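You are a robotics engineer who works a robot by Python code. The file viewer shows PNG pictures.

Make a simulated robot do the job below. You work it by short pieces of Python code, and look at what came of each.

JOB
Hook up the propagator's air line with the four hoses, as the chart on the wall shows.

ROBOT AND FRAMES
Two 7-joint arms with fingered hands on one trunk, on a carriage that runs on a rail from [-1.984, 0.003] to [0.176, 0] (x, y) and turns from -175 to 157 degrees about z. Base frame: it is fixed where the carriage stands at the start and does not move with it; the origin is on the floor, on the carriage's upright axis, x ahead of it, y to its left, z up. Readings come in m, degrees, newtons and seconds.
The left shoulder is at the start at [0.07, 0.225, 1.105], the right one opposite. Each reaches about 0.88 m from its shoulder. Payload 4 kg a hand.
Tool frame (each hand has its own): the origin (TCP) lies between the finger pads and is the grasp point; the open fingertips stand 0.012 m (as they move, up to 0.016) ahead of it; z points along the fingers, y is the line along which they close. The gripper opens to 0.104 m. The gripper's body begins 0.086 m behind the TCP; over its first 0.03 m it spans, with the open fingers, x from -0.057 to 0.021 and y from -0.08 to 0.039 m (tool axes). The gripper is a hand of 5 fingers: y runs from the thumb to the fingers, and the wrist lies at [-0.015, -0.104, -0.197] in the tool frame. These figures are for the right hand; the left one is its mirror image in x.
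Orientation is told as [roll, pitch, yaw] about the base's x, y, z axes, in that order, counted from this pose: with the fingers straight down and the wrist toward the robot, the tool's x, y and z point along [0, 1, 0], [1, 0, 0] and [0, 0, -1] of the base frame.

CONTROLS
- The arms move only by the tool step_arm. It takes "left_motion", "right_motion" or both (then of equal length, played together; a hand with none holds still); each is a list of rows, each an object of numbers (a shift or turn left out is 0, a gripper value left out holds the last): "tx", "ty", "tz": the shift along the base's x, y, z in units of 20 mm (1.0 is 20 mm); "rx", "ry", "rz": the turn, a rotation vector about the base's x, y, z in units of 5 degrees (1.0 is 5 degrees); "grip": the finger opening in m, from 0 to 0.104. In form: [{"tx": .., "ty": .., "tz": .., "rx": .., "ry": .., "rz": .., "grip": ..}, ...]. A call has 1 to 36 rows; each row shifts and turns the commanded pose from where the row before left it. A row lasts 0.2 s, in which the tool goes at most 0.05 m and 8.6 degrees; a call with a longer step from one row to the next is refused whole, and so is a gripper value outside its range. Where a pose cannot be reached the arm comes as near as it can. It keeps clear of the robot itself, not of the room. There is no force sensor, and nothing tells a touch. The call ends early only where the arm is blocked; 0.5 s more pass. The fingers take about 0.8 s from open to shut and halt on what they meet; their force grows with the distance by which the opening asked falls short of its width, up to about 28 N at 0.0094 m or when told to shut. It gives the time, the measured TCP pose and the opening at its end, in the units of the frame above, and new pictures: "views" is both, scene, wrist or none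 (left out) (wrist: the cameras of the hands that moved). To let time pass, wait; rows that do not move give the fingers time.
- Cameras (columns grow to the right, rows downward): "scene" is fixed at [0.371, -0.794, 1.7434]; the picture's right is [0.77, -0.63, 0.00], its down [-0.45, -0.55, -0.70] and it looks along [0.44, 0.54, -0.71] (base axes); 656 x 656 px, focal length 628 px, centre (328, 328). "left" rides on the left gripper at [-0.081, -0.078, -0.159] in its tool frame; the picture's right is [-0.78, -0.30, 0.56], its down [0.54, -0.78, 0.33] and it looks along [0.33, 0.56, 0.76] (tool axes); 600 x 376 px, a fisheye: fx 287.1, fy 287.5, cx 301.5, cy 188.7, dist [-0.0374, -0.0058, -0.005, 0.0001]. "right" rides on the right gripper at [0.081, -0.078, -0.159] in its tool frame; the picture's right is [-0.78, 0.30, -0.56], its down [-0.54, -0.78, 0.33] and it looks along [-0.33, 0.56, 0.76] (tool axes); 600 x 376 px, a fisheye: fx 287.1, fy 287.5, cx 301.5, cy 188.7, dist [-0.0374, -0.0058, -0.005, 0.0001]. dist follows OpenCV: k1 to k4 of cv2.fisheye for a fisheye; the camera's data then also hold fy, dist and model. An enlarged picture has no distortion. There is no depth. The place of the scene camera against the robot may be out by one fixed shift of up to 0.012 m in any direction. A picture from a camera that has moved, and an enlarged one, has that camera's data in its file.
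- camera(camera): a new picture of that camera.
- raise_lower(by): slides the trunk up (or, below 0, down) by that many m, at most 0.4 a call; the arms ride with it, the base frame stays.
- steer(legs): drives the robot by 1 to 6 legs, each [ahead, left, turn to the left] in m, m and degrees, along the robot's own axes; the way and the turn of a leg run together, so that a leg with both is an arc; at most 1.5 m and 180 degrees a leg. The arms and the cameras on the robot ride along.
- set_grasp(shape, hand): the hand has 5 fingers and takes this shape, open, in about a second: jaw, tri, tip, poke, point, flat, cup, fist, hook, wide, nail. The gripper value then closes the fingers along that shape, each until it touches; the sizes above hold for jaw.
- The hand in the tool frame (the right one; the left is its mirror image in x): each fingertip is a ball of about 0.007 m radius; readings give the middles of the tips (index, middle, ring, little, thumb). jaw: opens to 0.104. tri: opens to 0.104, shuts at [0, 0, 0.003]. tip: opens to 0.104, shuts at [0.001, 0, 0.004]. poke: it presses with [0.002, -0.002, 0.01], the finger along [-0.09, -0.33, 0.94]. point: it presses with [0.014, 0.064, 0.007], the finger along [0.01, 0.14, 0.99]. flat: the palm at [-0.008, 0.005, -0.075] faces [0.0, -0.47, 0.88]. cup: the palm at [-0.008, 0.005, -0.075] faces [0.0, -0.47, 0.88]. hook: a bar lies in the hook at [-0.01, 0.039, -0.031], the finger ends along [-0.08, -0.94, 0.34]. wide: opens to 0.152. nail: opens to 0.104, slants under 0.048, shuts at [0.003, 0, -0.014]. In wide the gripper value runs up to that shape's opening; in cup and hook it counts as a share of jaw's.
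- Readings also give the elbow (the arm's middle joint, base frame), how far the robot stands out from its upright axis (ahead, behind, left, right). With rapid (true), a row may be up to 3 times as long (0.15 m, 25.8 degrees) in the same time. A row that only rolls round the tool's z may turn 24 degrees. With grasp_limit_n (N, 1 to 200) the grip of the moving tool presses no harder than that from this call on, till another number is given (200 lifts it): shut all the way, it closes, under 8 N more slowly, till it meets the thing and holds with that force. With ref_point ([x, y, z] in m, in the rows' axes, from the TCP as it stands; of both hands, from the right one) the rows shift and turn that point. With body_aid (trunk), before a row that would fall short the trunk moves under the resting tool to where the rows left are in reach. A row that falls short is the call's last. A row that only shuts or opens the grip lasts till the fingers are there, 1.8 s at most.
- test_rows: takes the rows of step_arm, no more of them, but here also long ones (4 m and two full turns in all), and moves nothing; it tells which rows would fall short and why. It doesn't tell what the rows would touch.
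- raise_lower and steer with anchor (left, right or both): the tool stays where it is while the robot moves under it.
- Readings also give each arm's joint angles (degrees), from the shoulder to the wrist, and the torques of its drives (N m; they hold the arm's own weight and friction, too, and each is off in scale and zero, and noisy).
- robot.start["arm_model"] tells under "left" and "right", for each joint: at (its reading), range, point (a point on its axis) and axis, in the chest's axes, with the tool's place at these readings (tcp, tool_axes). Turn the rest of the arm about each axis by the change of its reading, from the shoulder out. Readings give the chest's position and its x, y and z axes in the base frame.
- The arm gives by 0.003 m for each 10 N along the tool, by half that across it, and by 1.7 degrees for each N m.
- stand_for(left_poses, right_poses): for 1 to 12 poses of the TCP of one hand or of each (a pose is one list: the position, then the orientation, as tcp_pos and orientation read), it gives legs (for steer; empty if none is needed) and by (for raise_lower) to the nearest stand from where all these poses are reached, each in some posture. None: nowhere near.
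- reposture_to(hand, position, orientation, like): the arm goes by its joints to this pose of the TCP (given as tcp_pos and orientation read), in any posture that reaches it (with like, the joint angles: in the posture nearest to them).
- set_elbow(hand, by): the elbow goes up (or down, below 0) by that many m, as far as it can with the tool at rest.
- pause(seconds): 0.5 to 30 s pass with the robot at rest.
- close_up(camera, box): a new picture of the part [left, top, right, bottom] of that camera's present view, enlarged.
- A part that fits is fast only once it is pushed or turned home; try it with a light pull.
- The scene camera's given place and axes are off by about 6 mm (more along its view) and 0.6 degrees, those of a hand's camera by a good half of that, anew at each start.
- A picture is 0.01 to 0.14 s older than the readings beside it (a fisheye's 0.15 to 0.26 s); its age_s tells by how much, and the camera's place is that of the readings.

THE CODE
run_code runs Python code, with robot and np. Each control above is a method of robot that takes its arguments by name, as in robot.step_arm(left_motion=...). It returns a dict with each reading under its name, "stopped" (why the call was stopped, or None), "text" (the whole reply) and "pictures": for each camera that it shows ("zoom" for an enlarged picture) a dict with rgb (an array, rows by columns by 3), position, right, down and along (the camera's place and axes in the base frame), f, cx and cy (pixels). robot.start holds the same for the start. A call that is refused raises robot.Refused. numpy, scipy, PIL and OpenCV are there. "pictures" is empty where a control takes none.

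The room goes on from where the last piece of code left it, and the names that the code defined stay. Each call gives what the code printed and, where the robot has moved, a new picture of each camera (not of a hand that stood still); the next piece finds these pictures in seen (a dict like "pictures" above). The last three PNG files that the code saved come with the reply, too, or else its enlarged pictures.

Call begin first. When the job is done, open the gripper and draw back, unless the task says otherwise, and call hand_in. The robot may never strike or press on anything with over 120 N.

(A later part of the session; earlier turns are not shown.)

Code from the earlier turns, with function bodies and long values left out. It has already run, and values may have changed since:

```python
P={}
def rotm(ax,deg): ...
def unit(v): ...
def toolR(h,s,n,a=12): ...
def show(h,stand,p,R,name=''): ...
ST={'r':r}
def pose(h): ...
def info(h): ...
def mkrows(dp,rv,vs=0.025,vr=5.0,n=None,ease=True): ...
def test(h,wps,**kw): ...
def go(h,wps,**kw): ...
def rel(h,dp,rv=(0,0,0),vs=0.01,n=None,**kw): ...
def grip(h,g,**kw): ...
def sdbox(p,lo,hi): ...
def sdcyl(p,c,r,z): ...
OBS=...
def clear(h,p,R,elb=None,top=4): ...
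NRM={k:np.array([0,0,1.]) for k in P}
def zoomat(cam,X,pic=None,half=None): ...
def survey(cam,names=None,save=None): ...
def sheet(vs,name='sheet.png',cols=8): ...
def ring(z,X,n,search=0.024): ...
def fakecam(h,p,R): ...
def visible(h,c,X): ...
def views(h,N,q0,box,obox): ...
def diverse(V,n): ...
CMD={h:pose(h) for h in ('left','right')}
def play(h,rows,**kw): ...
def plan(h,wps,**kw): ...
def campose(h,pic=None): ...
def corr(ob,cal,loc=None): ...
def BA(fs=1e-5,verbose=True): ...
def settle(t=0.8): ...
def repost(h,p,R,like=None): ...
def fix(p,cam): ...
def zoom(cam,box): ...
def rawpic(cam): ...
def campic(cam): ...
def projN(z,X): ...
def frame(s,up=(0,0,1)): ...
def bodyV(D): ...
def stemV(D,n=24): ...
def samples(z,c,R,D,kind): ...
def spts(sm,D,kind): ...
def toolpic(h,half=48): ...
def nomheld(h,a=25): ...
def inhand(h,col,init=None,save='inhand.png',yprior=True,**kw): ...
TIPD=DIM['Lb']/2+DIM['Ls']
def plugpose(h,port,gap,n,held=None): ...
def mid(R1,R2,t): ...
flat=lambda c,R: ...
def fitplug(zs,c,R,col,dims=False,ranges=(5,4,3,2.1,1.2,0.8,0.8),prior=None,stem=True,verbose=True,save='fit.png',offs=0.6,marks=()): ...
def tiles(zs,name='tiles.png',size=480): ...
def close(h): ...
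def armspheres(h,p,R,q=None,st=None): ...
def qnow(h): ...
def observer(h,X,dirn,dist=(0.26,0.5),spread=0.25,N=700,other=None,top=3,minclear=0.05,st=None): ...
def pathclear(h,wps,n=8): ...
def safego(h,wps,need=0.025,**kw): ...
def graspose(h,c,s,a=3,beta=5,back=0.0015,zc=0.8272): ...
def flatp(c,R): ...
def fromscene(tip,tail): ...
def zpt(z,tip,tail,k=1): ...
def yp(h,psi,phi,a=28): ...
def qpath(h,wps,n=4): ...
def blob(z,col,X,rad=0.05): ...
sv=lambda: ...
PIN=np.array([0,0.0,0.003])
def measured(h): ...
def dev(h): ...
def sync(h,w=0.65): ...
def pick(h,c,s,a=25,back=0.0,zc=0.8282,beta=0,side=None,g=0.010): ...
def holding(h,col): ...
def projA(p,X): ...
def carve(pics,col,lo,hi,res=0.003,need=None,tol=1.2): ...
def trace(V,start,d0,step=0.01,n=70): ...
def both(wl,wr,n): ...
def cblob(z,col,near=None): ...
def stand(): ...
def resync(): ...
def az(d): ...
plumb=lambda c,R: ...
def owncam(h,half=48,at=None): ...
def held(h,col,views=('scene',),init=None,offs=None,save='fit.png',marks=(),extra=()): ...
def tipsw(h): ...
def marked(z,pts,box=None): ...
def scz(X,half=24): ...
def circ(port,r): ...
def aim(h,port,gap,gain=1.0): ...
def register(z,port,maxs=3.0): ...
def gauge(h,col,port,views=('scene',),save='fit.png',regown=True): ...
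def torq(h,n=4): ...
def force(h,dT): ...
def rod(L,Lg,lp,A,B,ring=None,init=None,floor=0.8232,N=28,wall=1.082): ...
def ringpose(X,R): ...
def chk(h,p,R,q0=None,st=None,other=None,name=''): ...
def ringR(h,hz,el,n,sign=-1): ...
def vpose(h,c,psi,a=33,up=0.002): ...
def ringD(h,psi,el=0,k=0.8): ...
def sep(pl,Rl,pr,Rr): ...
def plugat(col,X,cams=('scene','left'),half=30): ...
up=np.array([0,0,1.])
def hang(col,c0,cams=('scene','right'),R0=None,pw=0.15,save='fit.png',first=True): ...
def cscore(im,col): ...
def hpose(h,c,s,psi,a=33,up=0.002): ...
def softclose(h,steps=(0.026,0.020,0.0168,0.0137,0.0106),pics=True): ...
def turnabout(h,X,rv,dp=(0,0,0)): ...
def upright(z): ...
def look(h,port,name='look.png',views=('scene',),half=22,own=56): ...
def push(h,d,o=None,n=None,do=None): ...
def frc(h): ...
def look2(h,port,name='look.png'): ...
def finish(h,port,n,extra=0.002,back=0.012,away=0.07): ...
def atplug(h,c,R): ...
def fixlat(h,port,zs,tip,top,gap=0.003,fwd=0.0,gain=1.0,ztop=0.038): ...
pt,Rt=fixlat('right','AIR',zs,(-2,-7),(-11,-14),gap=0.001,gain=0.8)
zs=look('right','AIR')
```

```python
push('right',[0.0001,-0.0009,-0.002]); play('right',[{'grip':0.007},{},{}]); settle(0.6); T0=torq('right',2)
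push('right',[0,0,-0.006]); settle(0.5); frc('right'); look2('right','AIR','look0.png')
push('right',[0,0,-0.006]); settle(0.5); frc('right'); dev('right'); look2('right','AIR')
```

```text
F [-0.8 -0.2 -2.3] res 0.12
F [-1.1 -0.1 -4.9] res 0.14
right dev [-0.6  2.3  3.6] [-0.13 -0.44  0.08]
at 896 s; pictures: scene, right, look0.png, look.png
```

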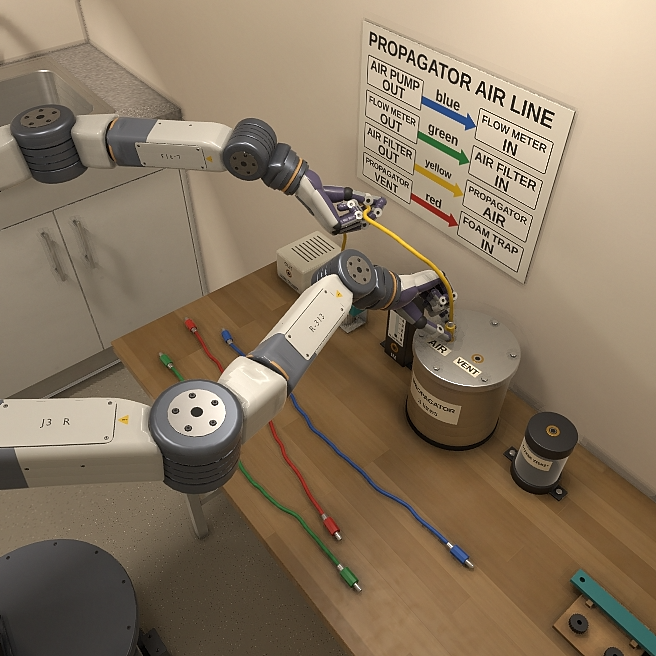

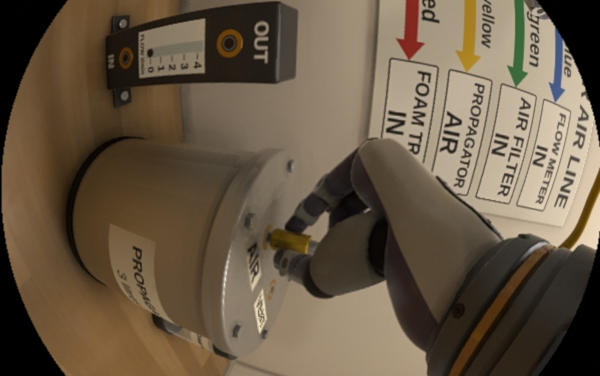

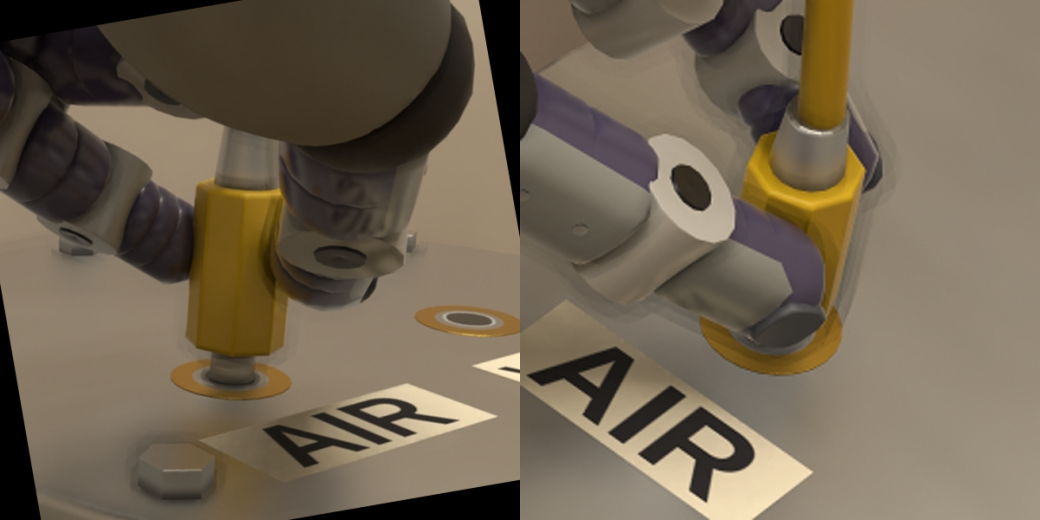

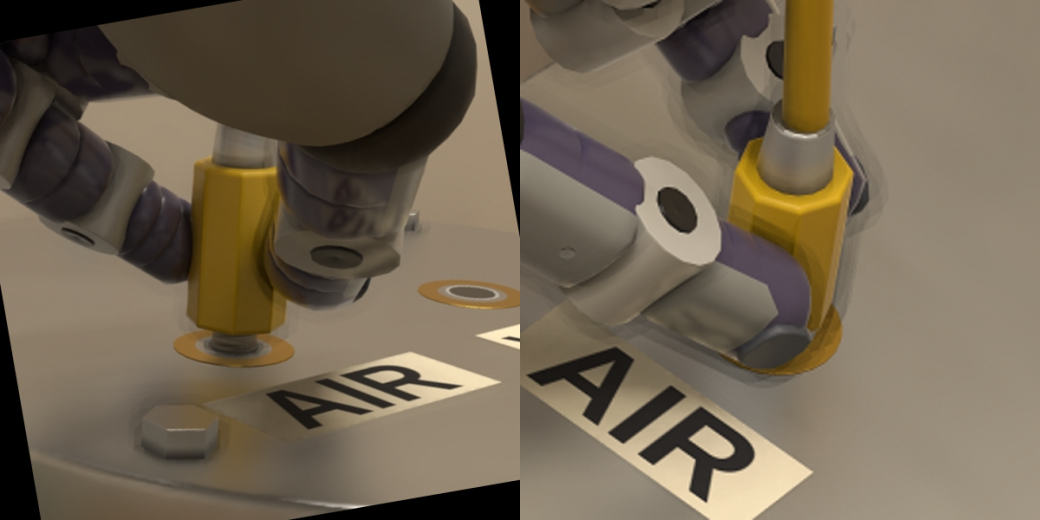

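```python
push('right',[0,0,0.004]); play('right',[{'grip':0.012},{},{'grip':0.020},{},{}]); settle(0.6)
rel('right',np.array([0.0005,-0.0015,0.0065]),n=3); settle(0.5); dev('right')
softclose('right',(0.0165,0.013,0.0095,0.006),pics=False); T0=torq('right',2); look2('right','AIR','look0.png')
push('right',[0,-0.001,-0.012],n=5); settle(0.5); F,_=force('right',np.array(ST['r']['right_joint torques'])-T0); print(F); dev('right'); look2('right','AIR')
```

```text
right dev [-0.1  0.5 -0.1] [-0.01 -0.21 -0.01]
0.0165 0.0175 [0.0004, 0.0145, 0.0049] [-0.0004, -0.0171, 0.0026]
0.013 0.0106 [0.0, 0.0145, 0.0036] [-0.0002, -0.0143, 0.0027]
0.0095 0.0095 [0.0006, 0.013, 0.0049] [0.0, -0.0137, 0.003]
0.006 0.0067 [0.001, 0.0117, 0.0051] [0.0, -0.0137, 0.003]
[ 0.4987  0.4009 -2.5615]
right dev [0.5 1.2 1.3] [-0.17 -0.3  -0.01]
at 912 s; pictures: scene, right, look0.png, look.png
```

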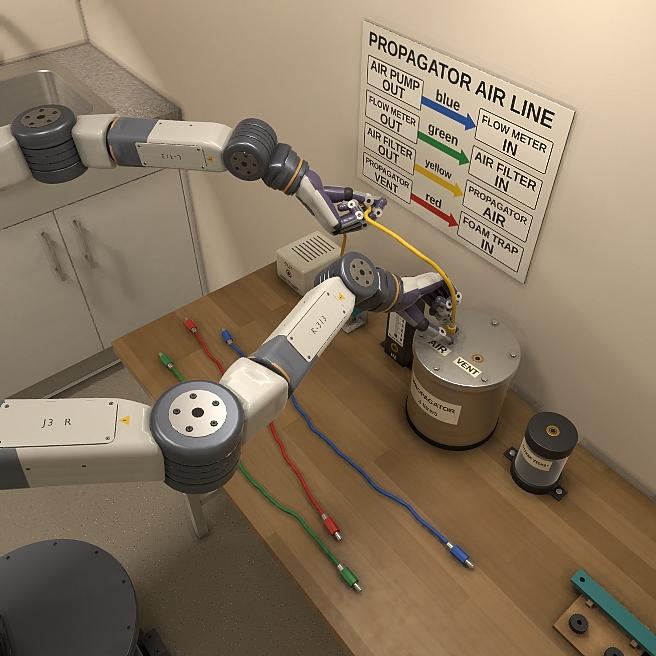

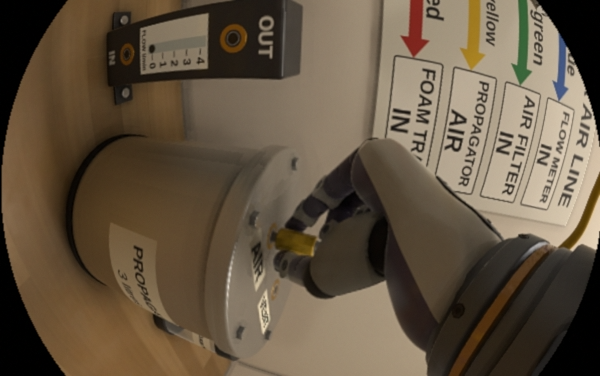

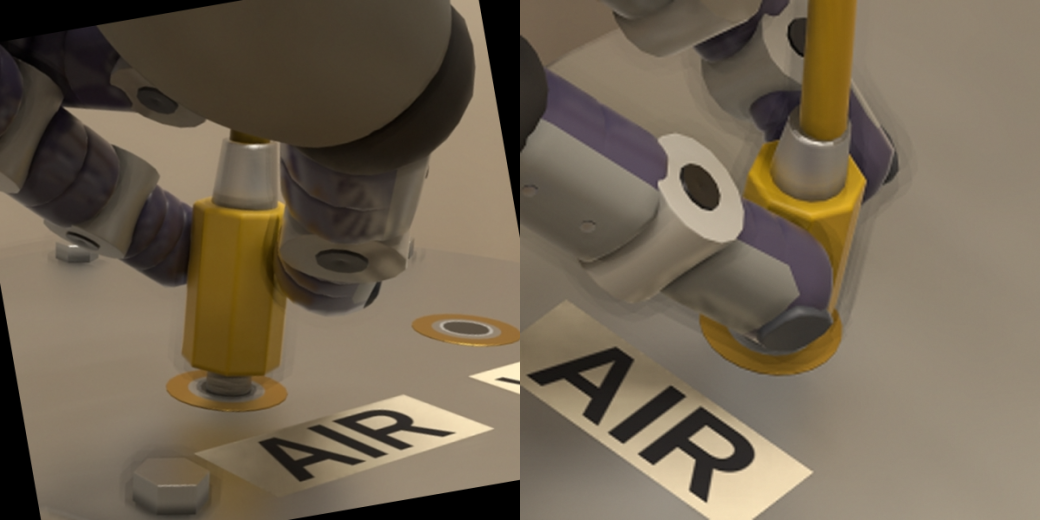

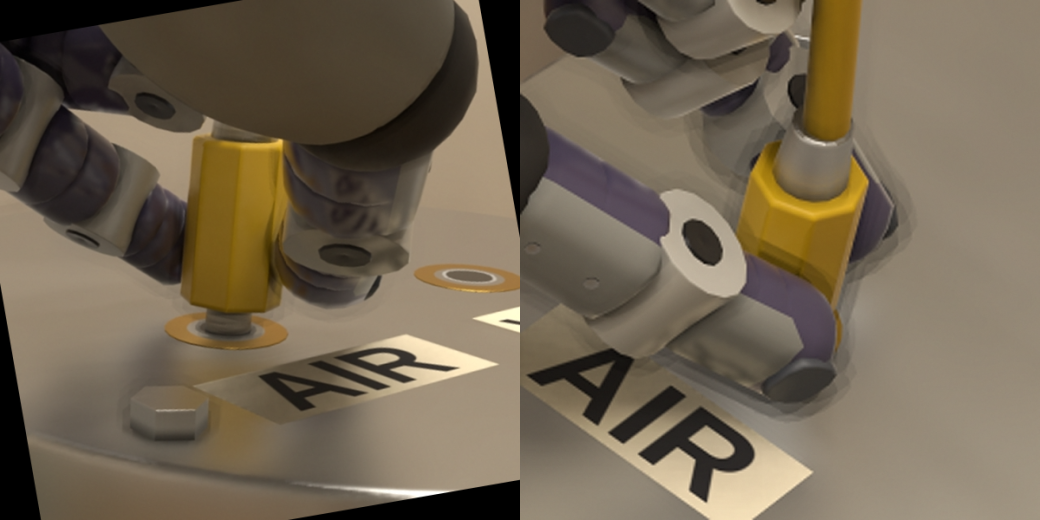

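```python
play('right',[{'grip':0.012},{},{'grip':0.022},{},{}]); settle(0.6); sync('right')
p,R=CMD['right']; pin=p+R@np.array([0.0005,0,0.0035]); print('pin now',pin)
tgt=np.array([P['AIR'][0],P['AIR'][1],1.0345])+az(-62)*0.0008
rel('right',tgt-pin,vs=0.005); settle(0.6); dev('right'); look2('right','AIR','look1.png')
softclose('right',(0.0165,0.013,0.0095,0.006,0.003),pics=False); T0=torq('right',2); look2('right','AIR','look0.png')
```

```text
right sync [1.4 0.7 0.1] [-0.05 -0.26 -0.01]
pin now [ 0.97   -0.3804  1.0116]
right dev [-0.2 -0.3  0.6] [-0.02 -0.1  -0.  ]
0.0165 0.0169 [0.0004, 0.0151, 0.0035] [0.0005, -0.0173, 0.0024]
0.013 0.0127 [-0.0006, 0.0144, 0.0041] [0.0, -0.0149, 0.0033]
0.0095 0.005 [0.0014, 0.0092, 0.0038] [-0.0001, -0.012, 0.0028]
0.006 0.0069 [0.0009, 0.0104, 0.0041] [0.0002, -0.01, 0.0025]
0.003 0.0051 [0.0013, 0.0102, 0.0039] [0.0005, -0.0089, 0.0028]
at 927 s; pictures: scene, right, look1.png, look0.png
```

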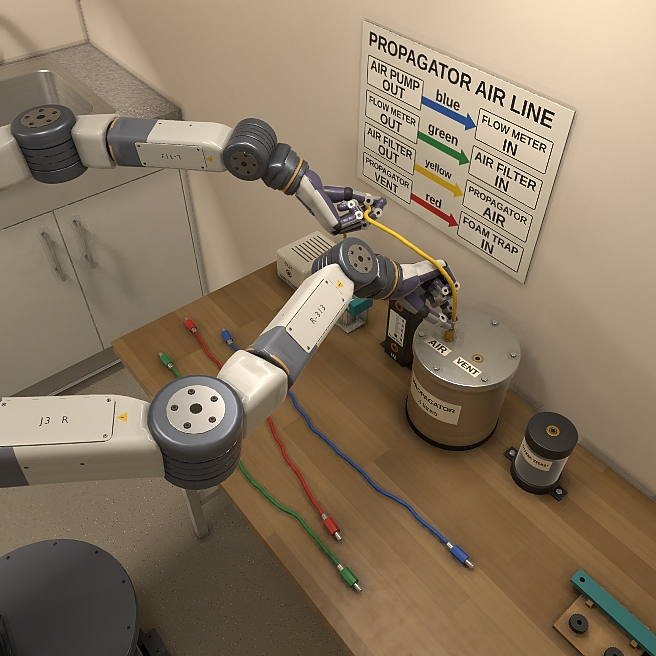

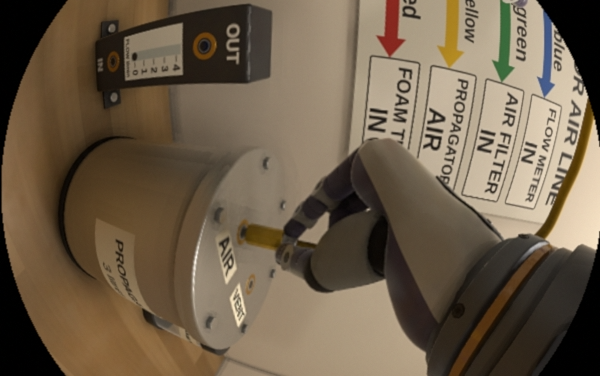

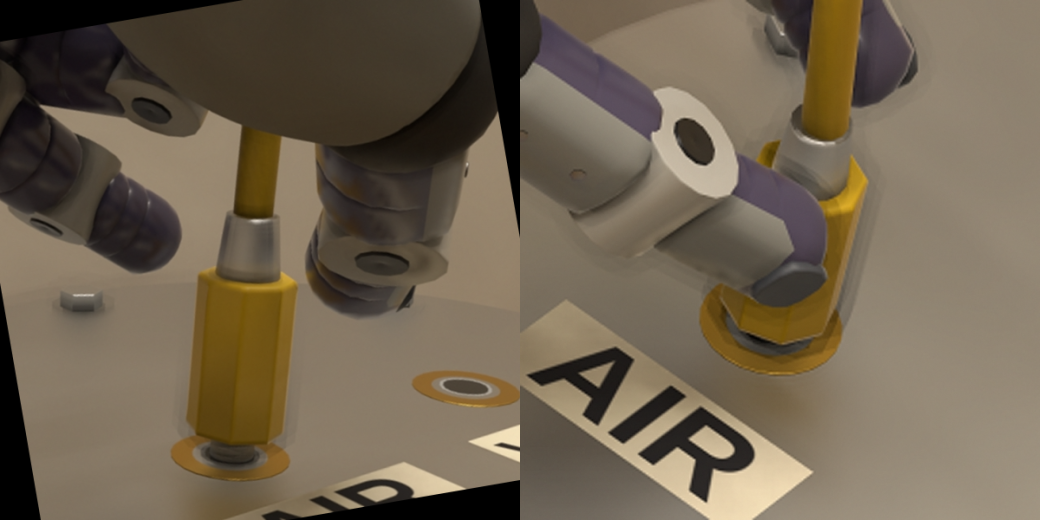

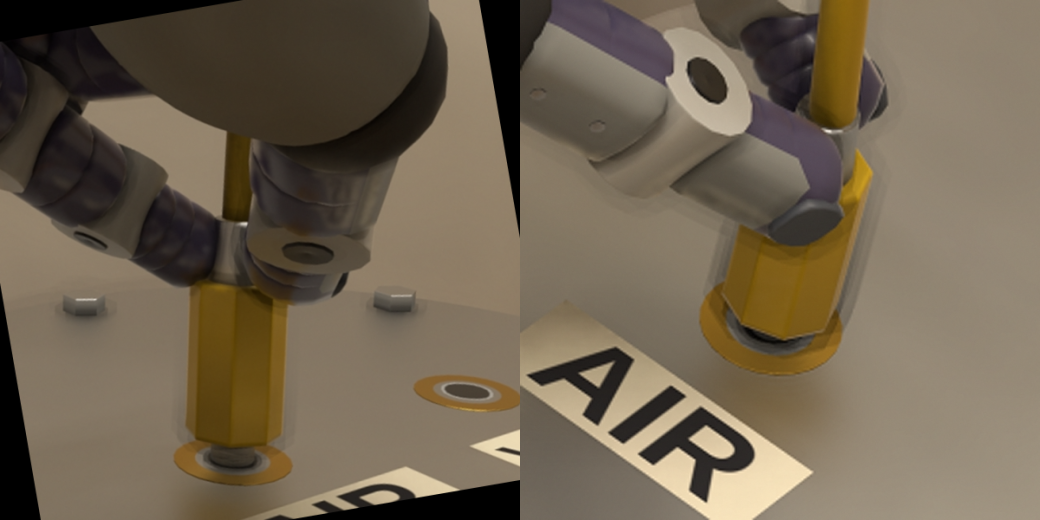

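```python
push('right',[-0.0005,0.0003,-0.007],n=4); settle(0.5); F,_=force('right',np.array(ST['r']['right_joint torques'])-T0); print(F); look2('right','AIR','look0.png')
push('right',[0,0,-0.006],n=4); settle(0.5); F,_=force('right',np.array(ST['r']['right_joint torques'])-T0); print(F); dev('right'); look2('right','AIR')
```

```text
[-1.366   0.1167 -7.1232]
[-0.8896 -0.5216 -8.1995]
right dev [-0.9  2.5  9.4] [-0.11 -0.71  0.14]
at 930 s; pictures: scene, right, look0.png, look.png
```

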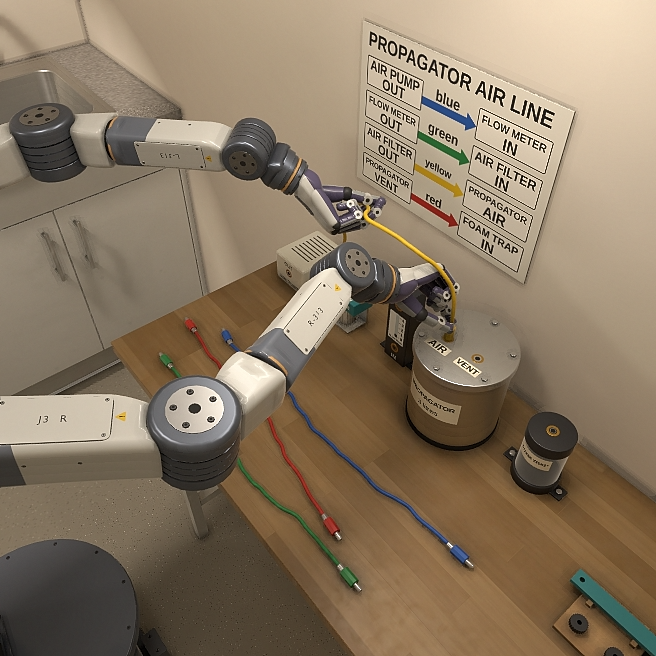

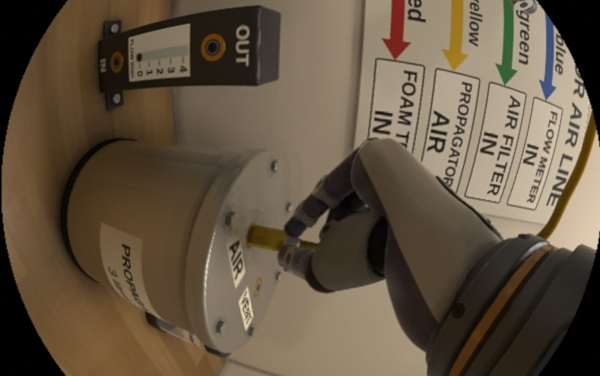

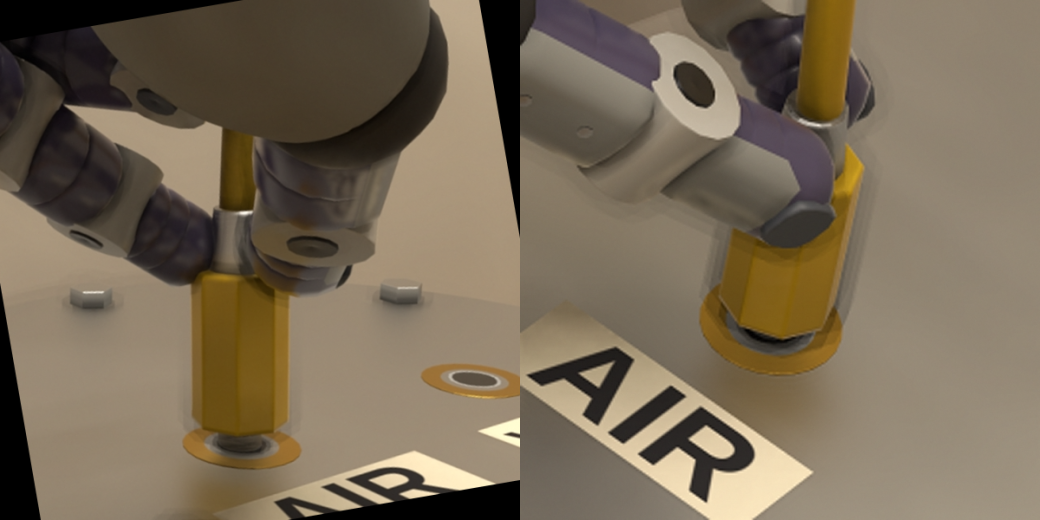

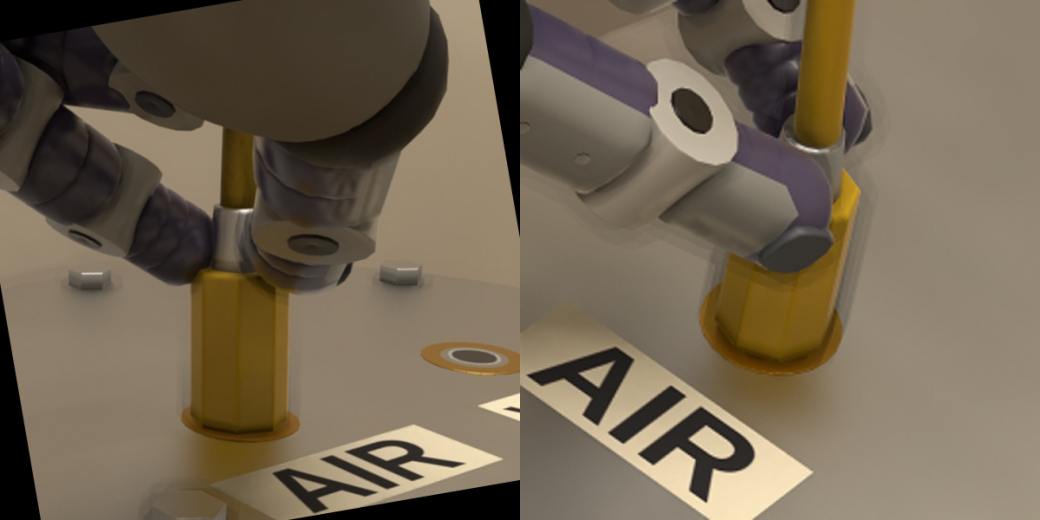

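```python
push('right',[0,0,-0.002]); settle(0.5); push('right',[0,0.001,0.016],n=6); settle(0.5); F,_=force('right',np.array(ST['r']['right_joint torques'])-T0); print(F); z1=upright(owncam('right',56))
push('right',[0,0,-0.003]); play('right',[{'grip':0.010},{},{'grip':0.02},{},{'grip':0.03},{},{}]); settle(0.5)
rel('right',-az(-62)*0.025+[0,0,0.004],vs=0.006); settle(0.5); z2=upright(owncam('right',56))
p,R=CMD['right']; assert safego('right',[(p+[-0.06,0.02,0.005],R),(np.array([0.80,-0.36,1.04]),rotm([0,0,1],25)@R)],vs=0.015,need=0.005); settle(0.6); sync('right')
tiles([z1,z2,scz(P['AIR']+[0,0,0.012],22)],size=500)
```

```text
[2.1903 0.1044 5.9951]
path ((0.019, 'tcp', 'prop'), 0.04, 0.0) reach
right sync [ 0.2 -0.9  0.1] [-0.05 -0.27  0.04]
at 944 s; pictures: scene, right, tiles.png
```

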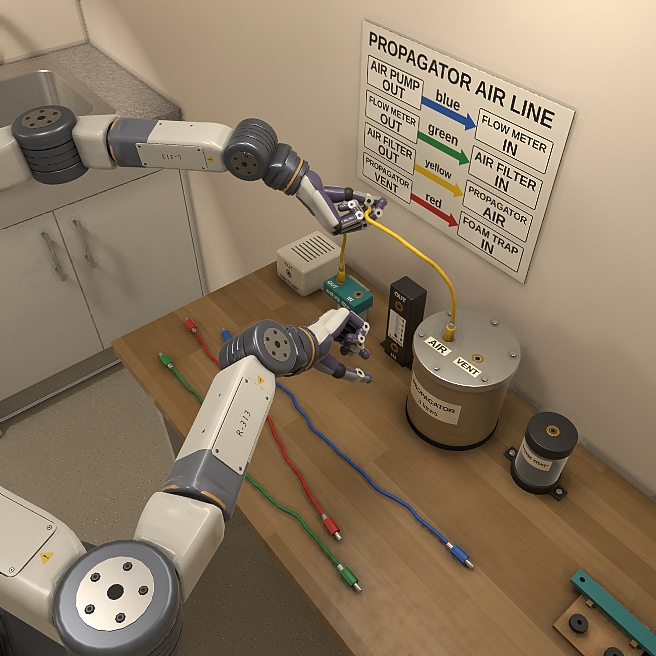

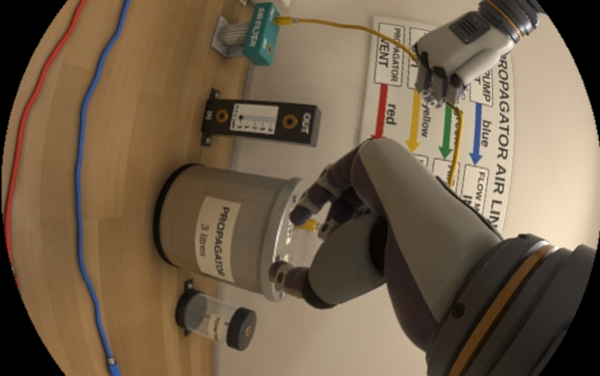

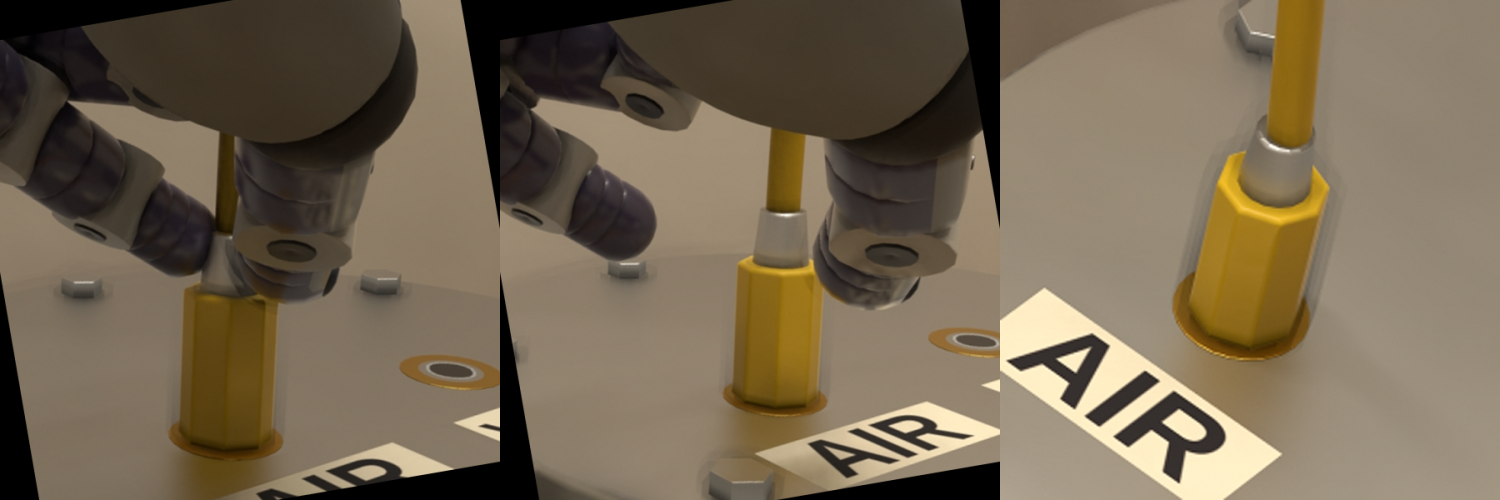

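```python
play('left',[{'grip':0.008},{},{'grip':0.018},{},{'grip':0.03},{},{}]); settle(0.8)
p,R=CMD['left']; wps=[(p+[0.04,-0.012,0.0],R)]; print(test('left',wps)['text'][:200]); qpath('left',wps)
tiles([scz((0.97,-0.22,1.1),100),toolpic('left',70)],size=600)
```

```text
left hand would fall short: row 2 (row 2: the arm is stretched; short by 0.005 m and 0.0 degrees; no clear posture reaches the last pose from here; with body_aid the robot looks for a place from which
  q [ 93. -20. -75.   3. -79.  40.   3.] e 0.0050
at 947 s; pictures: scene, left, tiles.png
```

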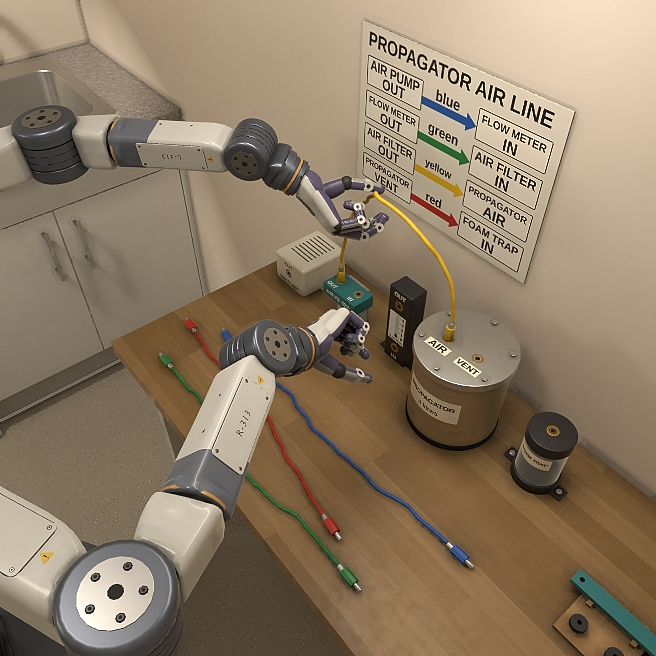

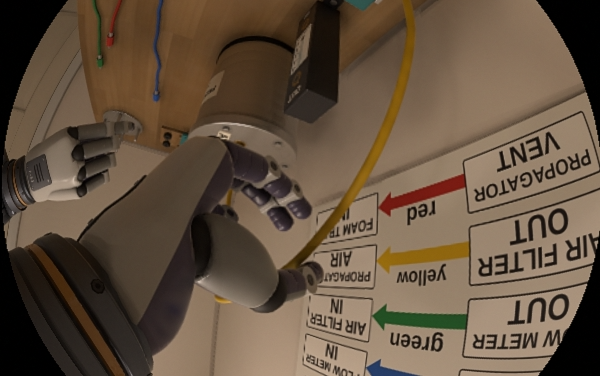

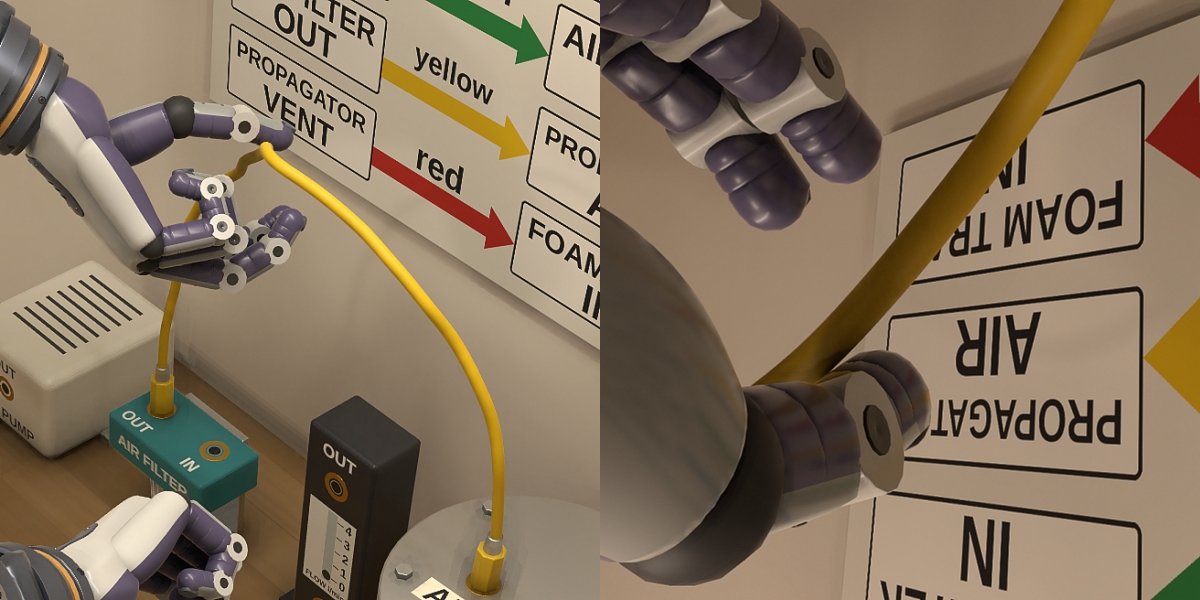

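```python
play('left',[{'grip':0.045},{},{'grip':0.065},{},{}]); settle(0.8)
p,R=CMD['left']; assert safego('left',[(p-R[:,2]*0.05+[0,0,0.005],R),(p-R[:,2]*0.14+[0,0.03,0.01],R)],vs=0.012); settle(2.5); sync('left')
pics=[campic('scene'),campic('right'),campic('left')]
V=carve(pics,'Y',(0.88,-0.45,0.94),(1.08,-0.03,1.25),res=0.002,need=3,tol=1.2); print(len(V))
for y in np.arange(-0.08,-0.4,-0.03):
    m=np.abs(V[:,1]-y)<0.003
    if m.any(): print(np.round(V[m].mean(0),3),np.round(V[m].std(0),3))
```

```text
path ((0.091, 'tcp', 'wall'), 0.136, 0.0) reach
left sync [ 0.2 -0.2  0.6] [ 0.15 -0.02  0.03]
2885
[ 0.991 -0.081  0.974] [0.004 0.001 0.017]
[ 0.997 -0.11   1.089] [0.003 0.002 0.005]
[ 0.997 -0.14   1.128] [0.003 0.002 0.002]
[ 0.991 -0.17   1.162] [0.003 0.002 0.002]
[ 0.972 -0.2    1.177] [0.034 0.002 0.021]
[ 0.962 -0.29   1.188] [0.003 0.002 0.002]
at 956 s; pictures: scene, left
```

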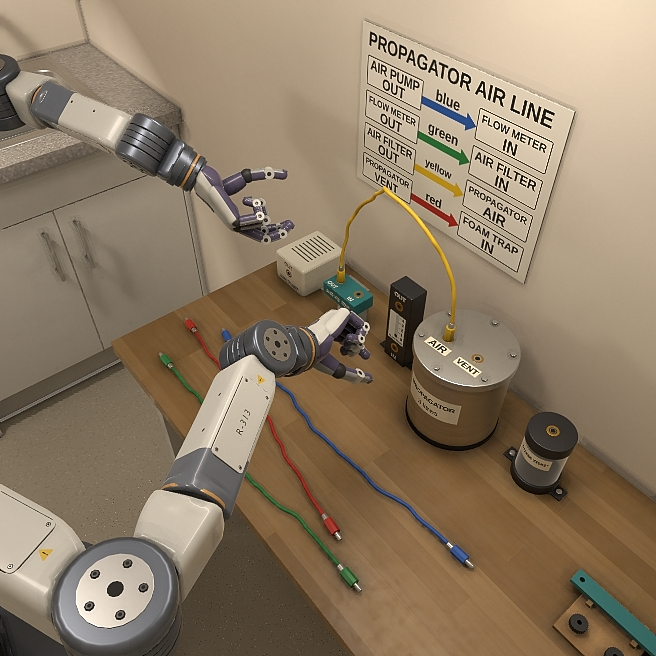

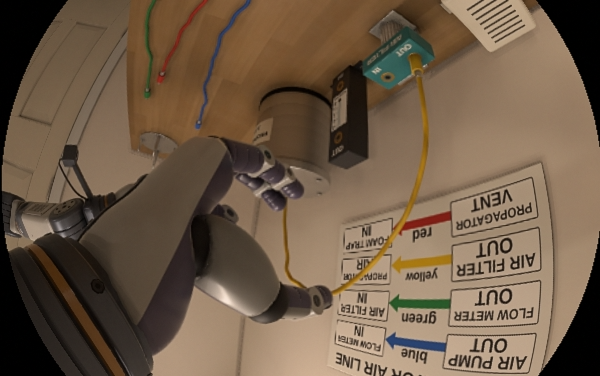

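```python
def sdline(p,L,r=0.005):
    a=L[:-1]; d=L[1:]-a; t=np.clip(((p-a)*d).sum(1)/(d*d).sum(1),0,1); return float(np.linalg.norm(a+d*t[:,None]-p,axis=1).min()-r)
YL=np.array([(0.9916,-0.0785,0.912),(0.991,-0.081,0.974),(0.997,-0.11,1.089),(0.997,-0.14,1.128),(0.991,-0.17,1.162),(0.975,-0.23,1.19),(0.962,-0.29,1.188),(0.965,-0.345,1.14),(0.969,-0.375,1.07),(0.9694,-0.3768,1.0)])
OBS['yellow']=lambda p:sdline(p,YL,0.006)
ex=np.array([1.,0,0]); E=lambda k:(P[k]+NRM[k]*0.035,NRM[k])
A0,B0=E('filtOUT')[0],E('AIR')[0]
for Lg in (0.12,0.15):
    X,M=rod(0.56,Lg,0.08,E('filtOUT'),E('AIR'),init=[A0,A0+up*0.15,(A0+B0)/2+up*0.2+ex*0.02,B0+up*0.1,B0]); print('yellow',Lg,M,np.round(X[X[:,2].argmax()],3))
for Lg in (0.11,0.13):
    A0,B0=E('VENT')[0],E('foam')[0]
    for dx in (0.05,-0.05):
        X,M=rod(0.49,Lg,0.08,E('VENT'),E('foam'),init=[A0,A0+up*0.15,(A0+B0)/2+up*0.2+ex*dx,B0+up*0.15,B0]); print('red',Lg,M,np.round(X[14],3))
    A0,B0=E('filtIN')[0],E('flowOUT')[0]
    X,M=rod(0.49,Lg,0.08,E('filtIN'),E('flowOUT'),init=[A0,A0+up*0.12,(0.85,-0.17,1.1),B0-ex*0.15,B0]); print('green',Lg,M,np.round(X[::4],3).tolist())
    A0,B0=E('pumpOUT')[0],E('flowIN')[0]
    X,M=rod(0.56,Lg,0.08,E('pumpOUT'),E('flowIN'),init=[A0,A0-ex*0.15,(0.74,-0.1,0.83),B0-ex*0.15,B0]); print('blue',Lg,M,np.round(X[::4],3).tolist())
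```

```text
yellow 0.12 [array([-0.2,  6.7,  0. ]), array([-3.2,  7.7,  0. ])] [ 1.061 -0.282  1.156]
yellow 0.15 [array([-0.1,  0. ,  0. ]), array([-4.4,  0.3,  0. ])] [ 0.98  -0.23   1.188]
red 0.11 [array([-2.8,  6.7,  0. ]), array([ 7.2,  7.9, -0. ])] [ 1.081 -0.534  1.171]
red 0.11 [array([ -1.1, -14.1,   0. ]), array([  8.2, -13. ,   0. ])] [ 0.838 -0.545  1.108]
green 0.11 [array([-14. , -18.7,   0. ]), array([ -0. , -13.1,  -1.7])] [[0.992, -0.133, 0.947], [0.955, -0.108, 0.994], [0.895, -0.08, 0.976], [0.844, -0.088, 0.93], [0.82, -0.141, 0.896], [0.839, -0.205, 0.906], [0.888, -0.239, 0.942], [0.952, -0.246, 0.965]]
blue 0.11 [array([ 0. , -7.1,  2.8]), array([-0. , -6.8, -1.7])] [[0.922, 0.055, 0.86], [0.845, 0.044, 0.845], [0.78, 0.003, 0.827], [0.744, -0.067, 0.823], [0.753, -0.146, 0.823], [0.803, -0.207, 0.826], [0.874, -0.238, 0.842], [0.952, -0.246, 0.856]]
red 0.13 [array([-1.4, -0.2,  0. ]), array([ 7.4,  1.2, -0. ])] [ 0.993 -0.554  1.199]
red 0.13 [array([-1.4, -0.2,  0. ]), array([ 7.4,  1.2, -0. ])] [ 0.993 -0.554  1.199]
green 0.13 [array([ -9.4, -13. ,   0. ]), array([-0. , -6.7, -1.6])] [[0.992, -0.133, 0.947], [0.963, -0.115, 1.005], [0.9, -0.091, 1.019], [0.835, -0.096, 0.997], [0.802, -0.143, 0.962], [0.825, -0.204, 0.945], [0.884, -0.239, 0.954], [0.952, -0.246, 0.965]]
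blue 0.13 [array([ 0. , -5.5,  2.9]), array([-0. , -5.2, -1.8])] [[0.922, 0.055, 0.86], [0.845, 0.043, 0.848], [0.779, 0.002, 0.83], [0.743, -0.067, 0.823], [0.753, -0.146, 0.823], [0.803, -0.207, 0.829], [0.874, -0.238, 0.845], [0.952, -0.246, 0.856]]
at 956 s; pictures: none, as the robot has not moved
```

```python
zp=scz((0.99,0.055,0.87),45); zf=scz((1.0,-0.246,0.92),55)
print(zp['rgb'].shape); sheet([zp['rgb'],zf['rgb']],'dev.png',cols=2)
def hzpose(h,port,gap,roll=0,a=28,pitch=0,back=0.0,yaw=0):
    s=rotm([0,0,1],yaw)@rotm([0,1,0],-pitch)@(-NRM[port]); sg=1 if h=='right' else -1
    n=rotm(s,sg*roll)@np.array([0,0,-1.]); R=toolR(h,s,n,a)
    return P[port]-s*(gap+TIPD+back)-R@PIN,R
none=(np.zeros((1,3)),np.zeros(1))
for hd in (-15,-25):
    st=(0.175,hd,1.22)
    p,R=graspose('left',(0.77,0.005),(0,1,0),a=25,beta=0,back=0,zc=0.8282); show('left',st,p,R,'pick')
    for roll in (0,20): show('left',st,*hzpose('left','pumpOUT',-0.02,roll),f'pump{roll}')
```

```text
(656, 656, 3)
pump0 left (0.175, -15, 1.22) mg32 [  81.   10. -114.   44. -120.   83.  -20.] elb [0.63 0.15 1.16] wr [ 0.84 -0.05  1.03]
pump0 left (0.175, -15, 1.22) mg21 [ 65.  11. -71.  44.  19. -94. 147.] elb [0.61 0.16 1.08] wr [ 0.84 -0.05  1.03]
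pump0 left (0.175, -15, 1.22) mg14 [ 51.  -9.  -2.  44. -49. -87. 122.] elb [0.55 0.08 1.02] wr [ 0.84 -0.05  1.03]
pump20 left (0.175, -15, 1.22) mg40 [  82.   23. -107.   58. -117.   72.  -16.] elb [0.64 0.23 1.17] wr [0.84 0.01 1.06]
pump20 left (0.175, -15, 1.22) mg11 [ 47. -12.  15.  58. -42. -83. 112.] elb [0.53 0.07 1.01] wr [0.84 0.01 1.05]
pump20 left (0.175, -15, 1.22) mg8 [ 48. -15.  20.  58. 133.  80. -70.] elb [0.53 0.06 1.01] wr [0.84 0.01 1.05]
pick left (0.175, -25, 1.22) mg5 [  74.   16. -101.   35.  105. -110. -126.] elb [0.65 0.11 1.12] wr [ 0.87 -0.09  1.  ]
pick left (0.175, -25, 1.22) mg4 [ 71. -18.  93.  35.  77. 111.  15.] elb [ 0.58 -0.04  1.11] wr [ 0.87 -0.09  1.  ]
pick left (0.175, -25, 1.22) mg4 [ 73.  16. -98.  35. -77. 111.  54.] elb [0.65 0.11 1.12] wr [ 0.87 -0.09  1.  ]
pump0 left (0.175, -25, 1.22) mg27 [  82.   29. -112.   61. -124.   88.  -13.] elb [0.67 0.18 1.17] wr [ 0.84 -0.05  1.03]
pump0 left (0.175, -25, 1.22) mg19 [ 42.  -4.  10.  61. -53. -89. 113.] elb [0.54 0.05 0.98] wr [ 0.84 -0.05  1.03]
pump0 left (0.175, -25, 1.22) mg13 [  52.   24.  -48.   61.    5. -102.  142.] elb [0.62 0.18 1.04] wr [ 0.84 -0.05  1.03]
pump20 left (0.175, -25, 1.22) mg34 [  86.   40. -113.   71. -116.   71.   -8.] elb [0.67 0.24 1.19] wr [0.84 0.01 1.06]
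pump20 left (0.175, -25, 1.22) mg23 [ 38.   4.   7.  71. -26. -92. 116.] elb [0.55 0.1  0.97] wr [0.84 0.01 1.05]
pump20 left (0.175, -25, 1.22) mg5 [ 97. -18. 135.  71.  41.  27. -74.] elb [ 0.59 -0.05  1.24] wr [0.84 0.01 1.05]
at 956 s; pictures: dev.png
```

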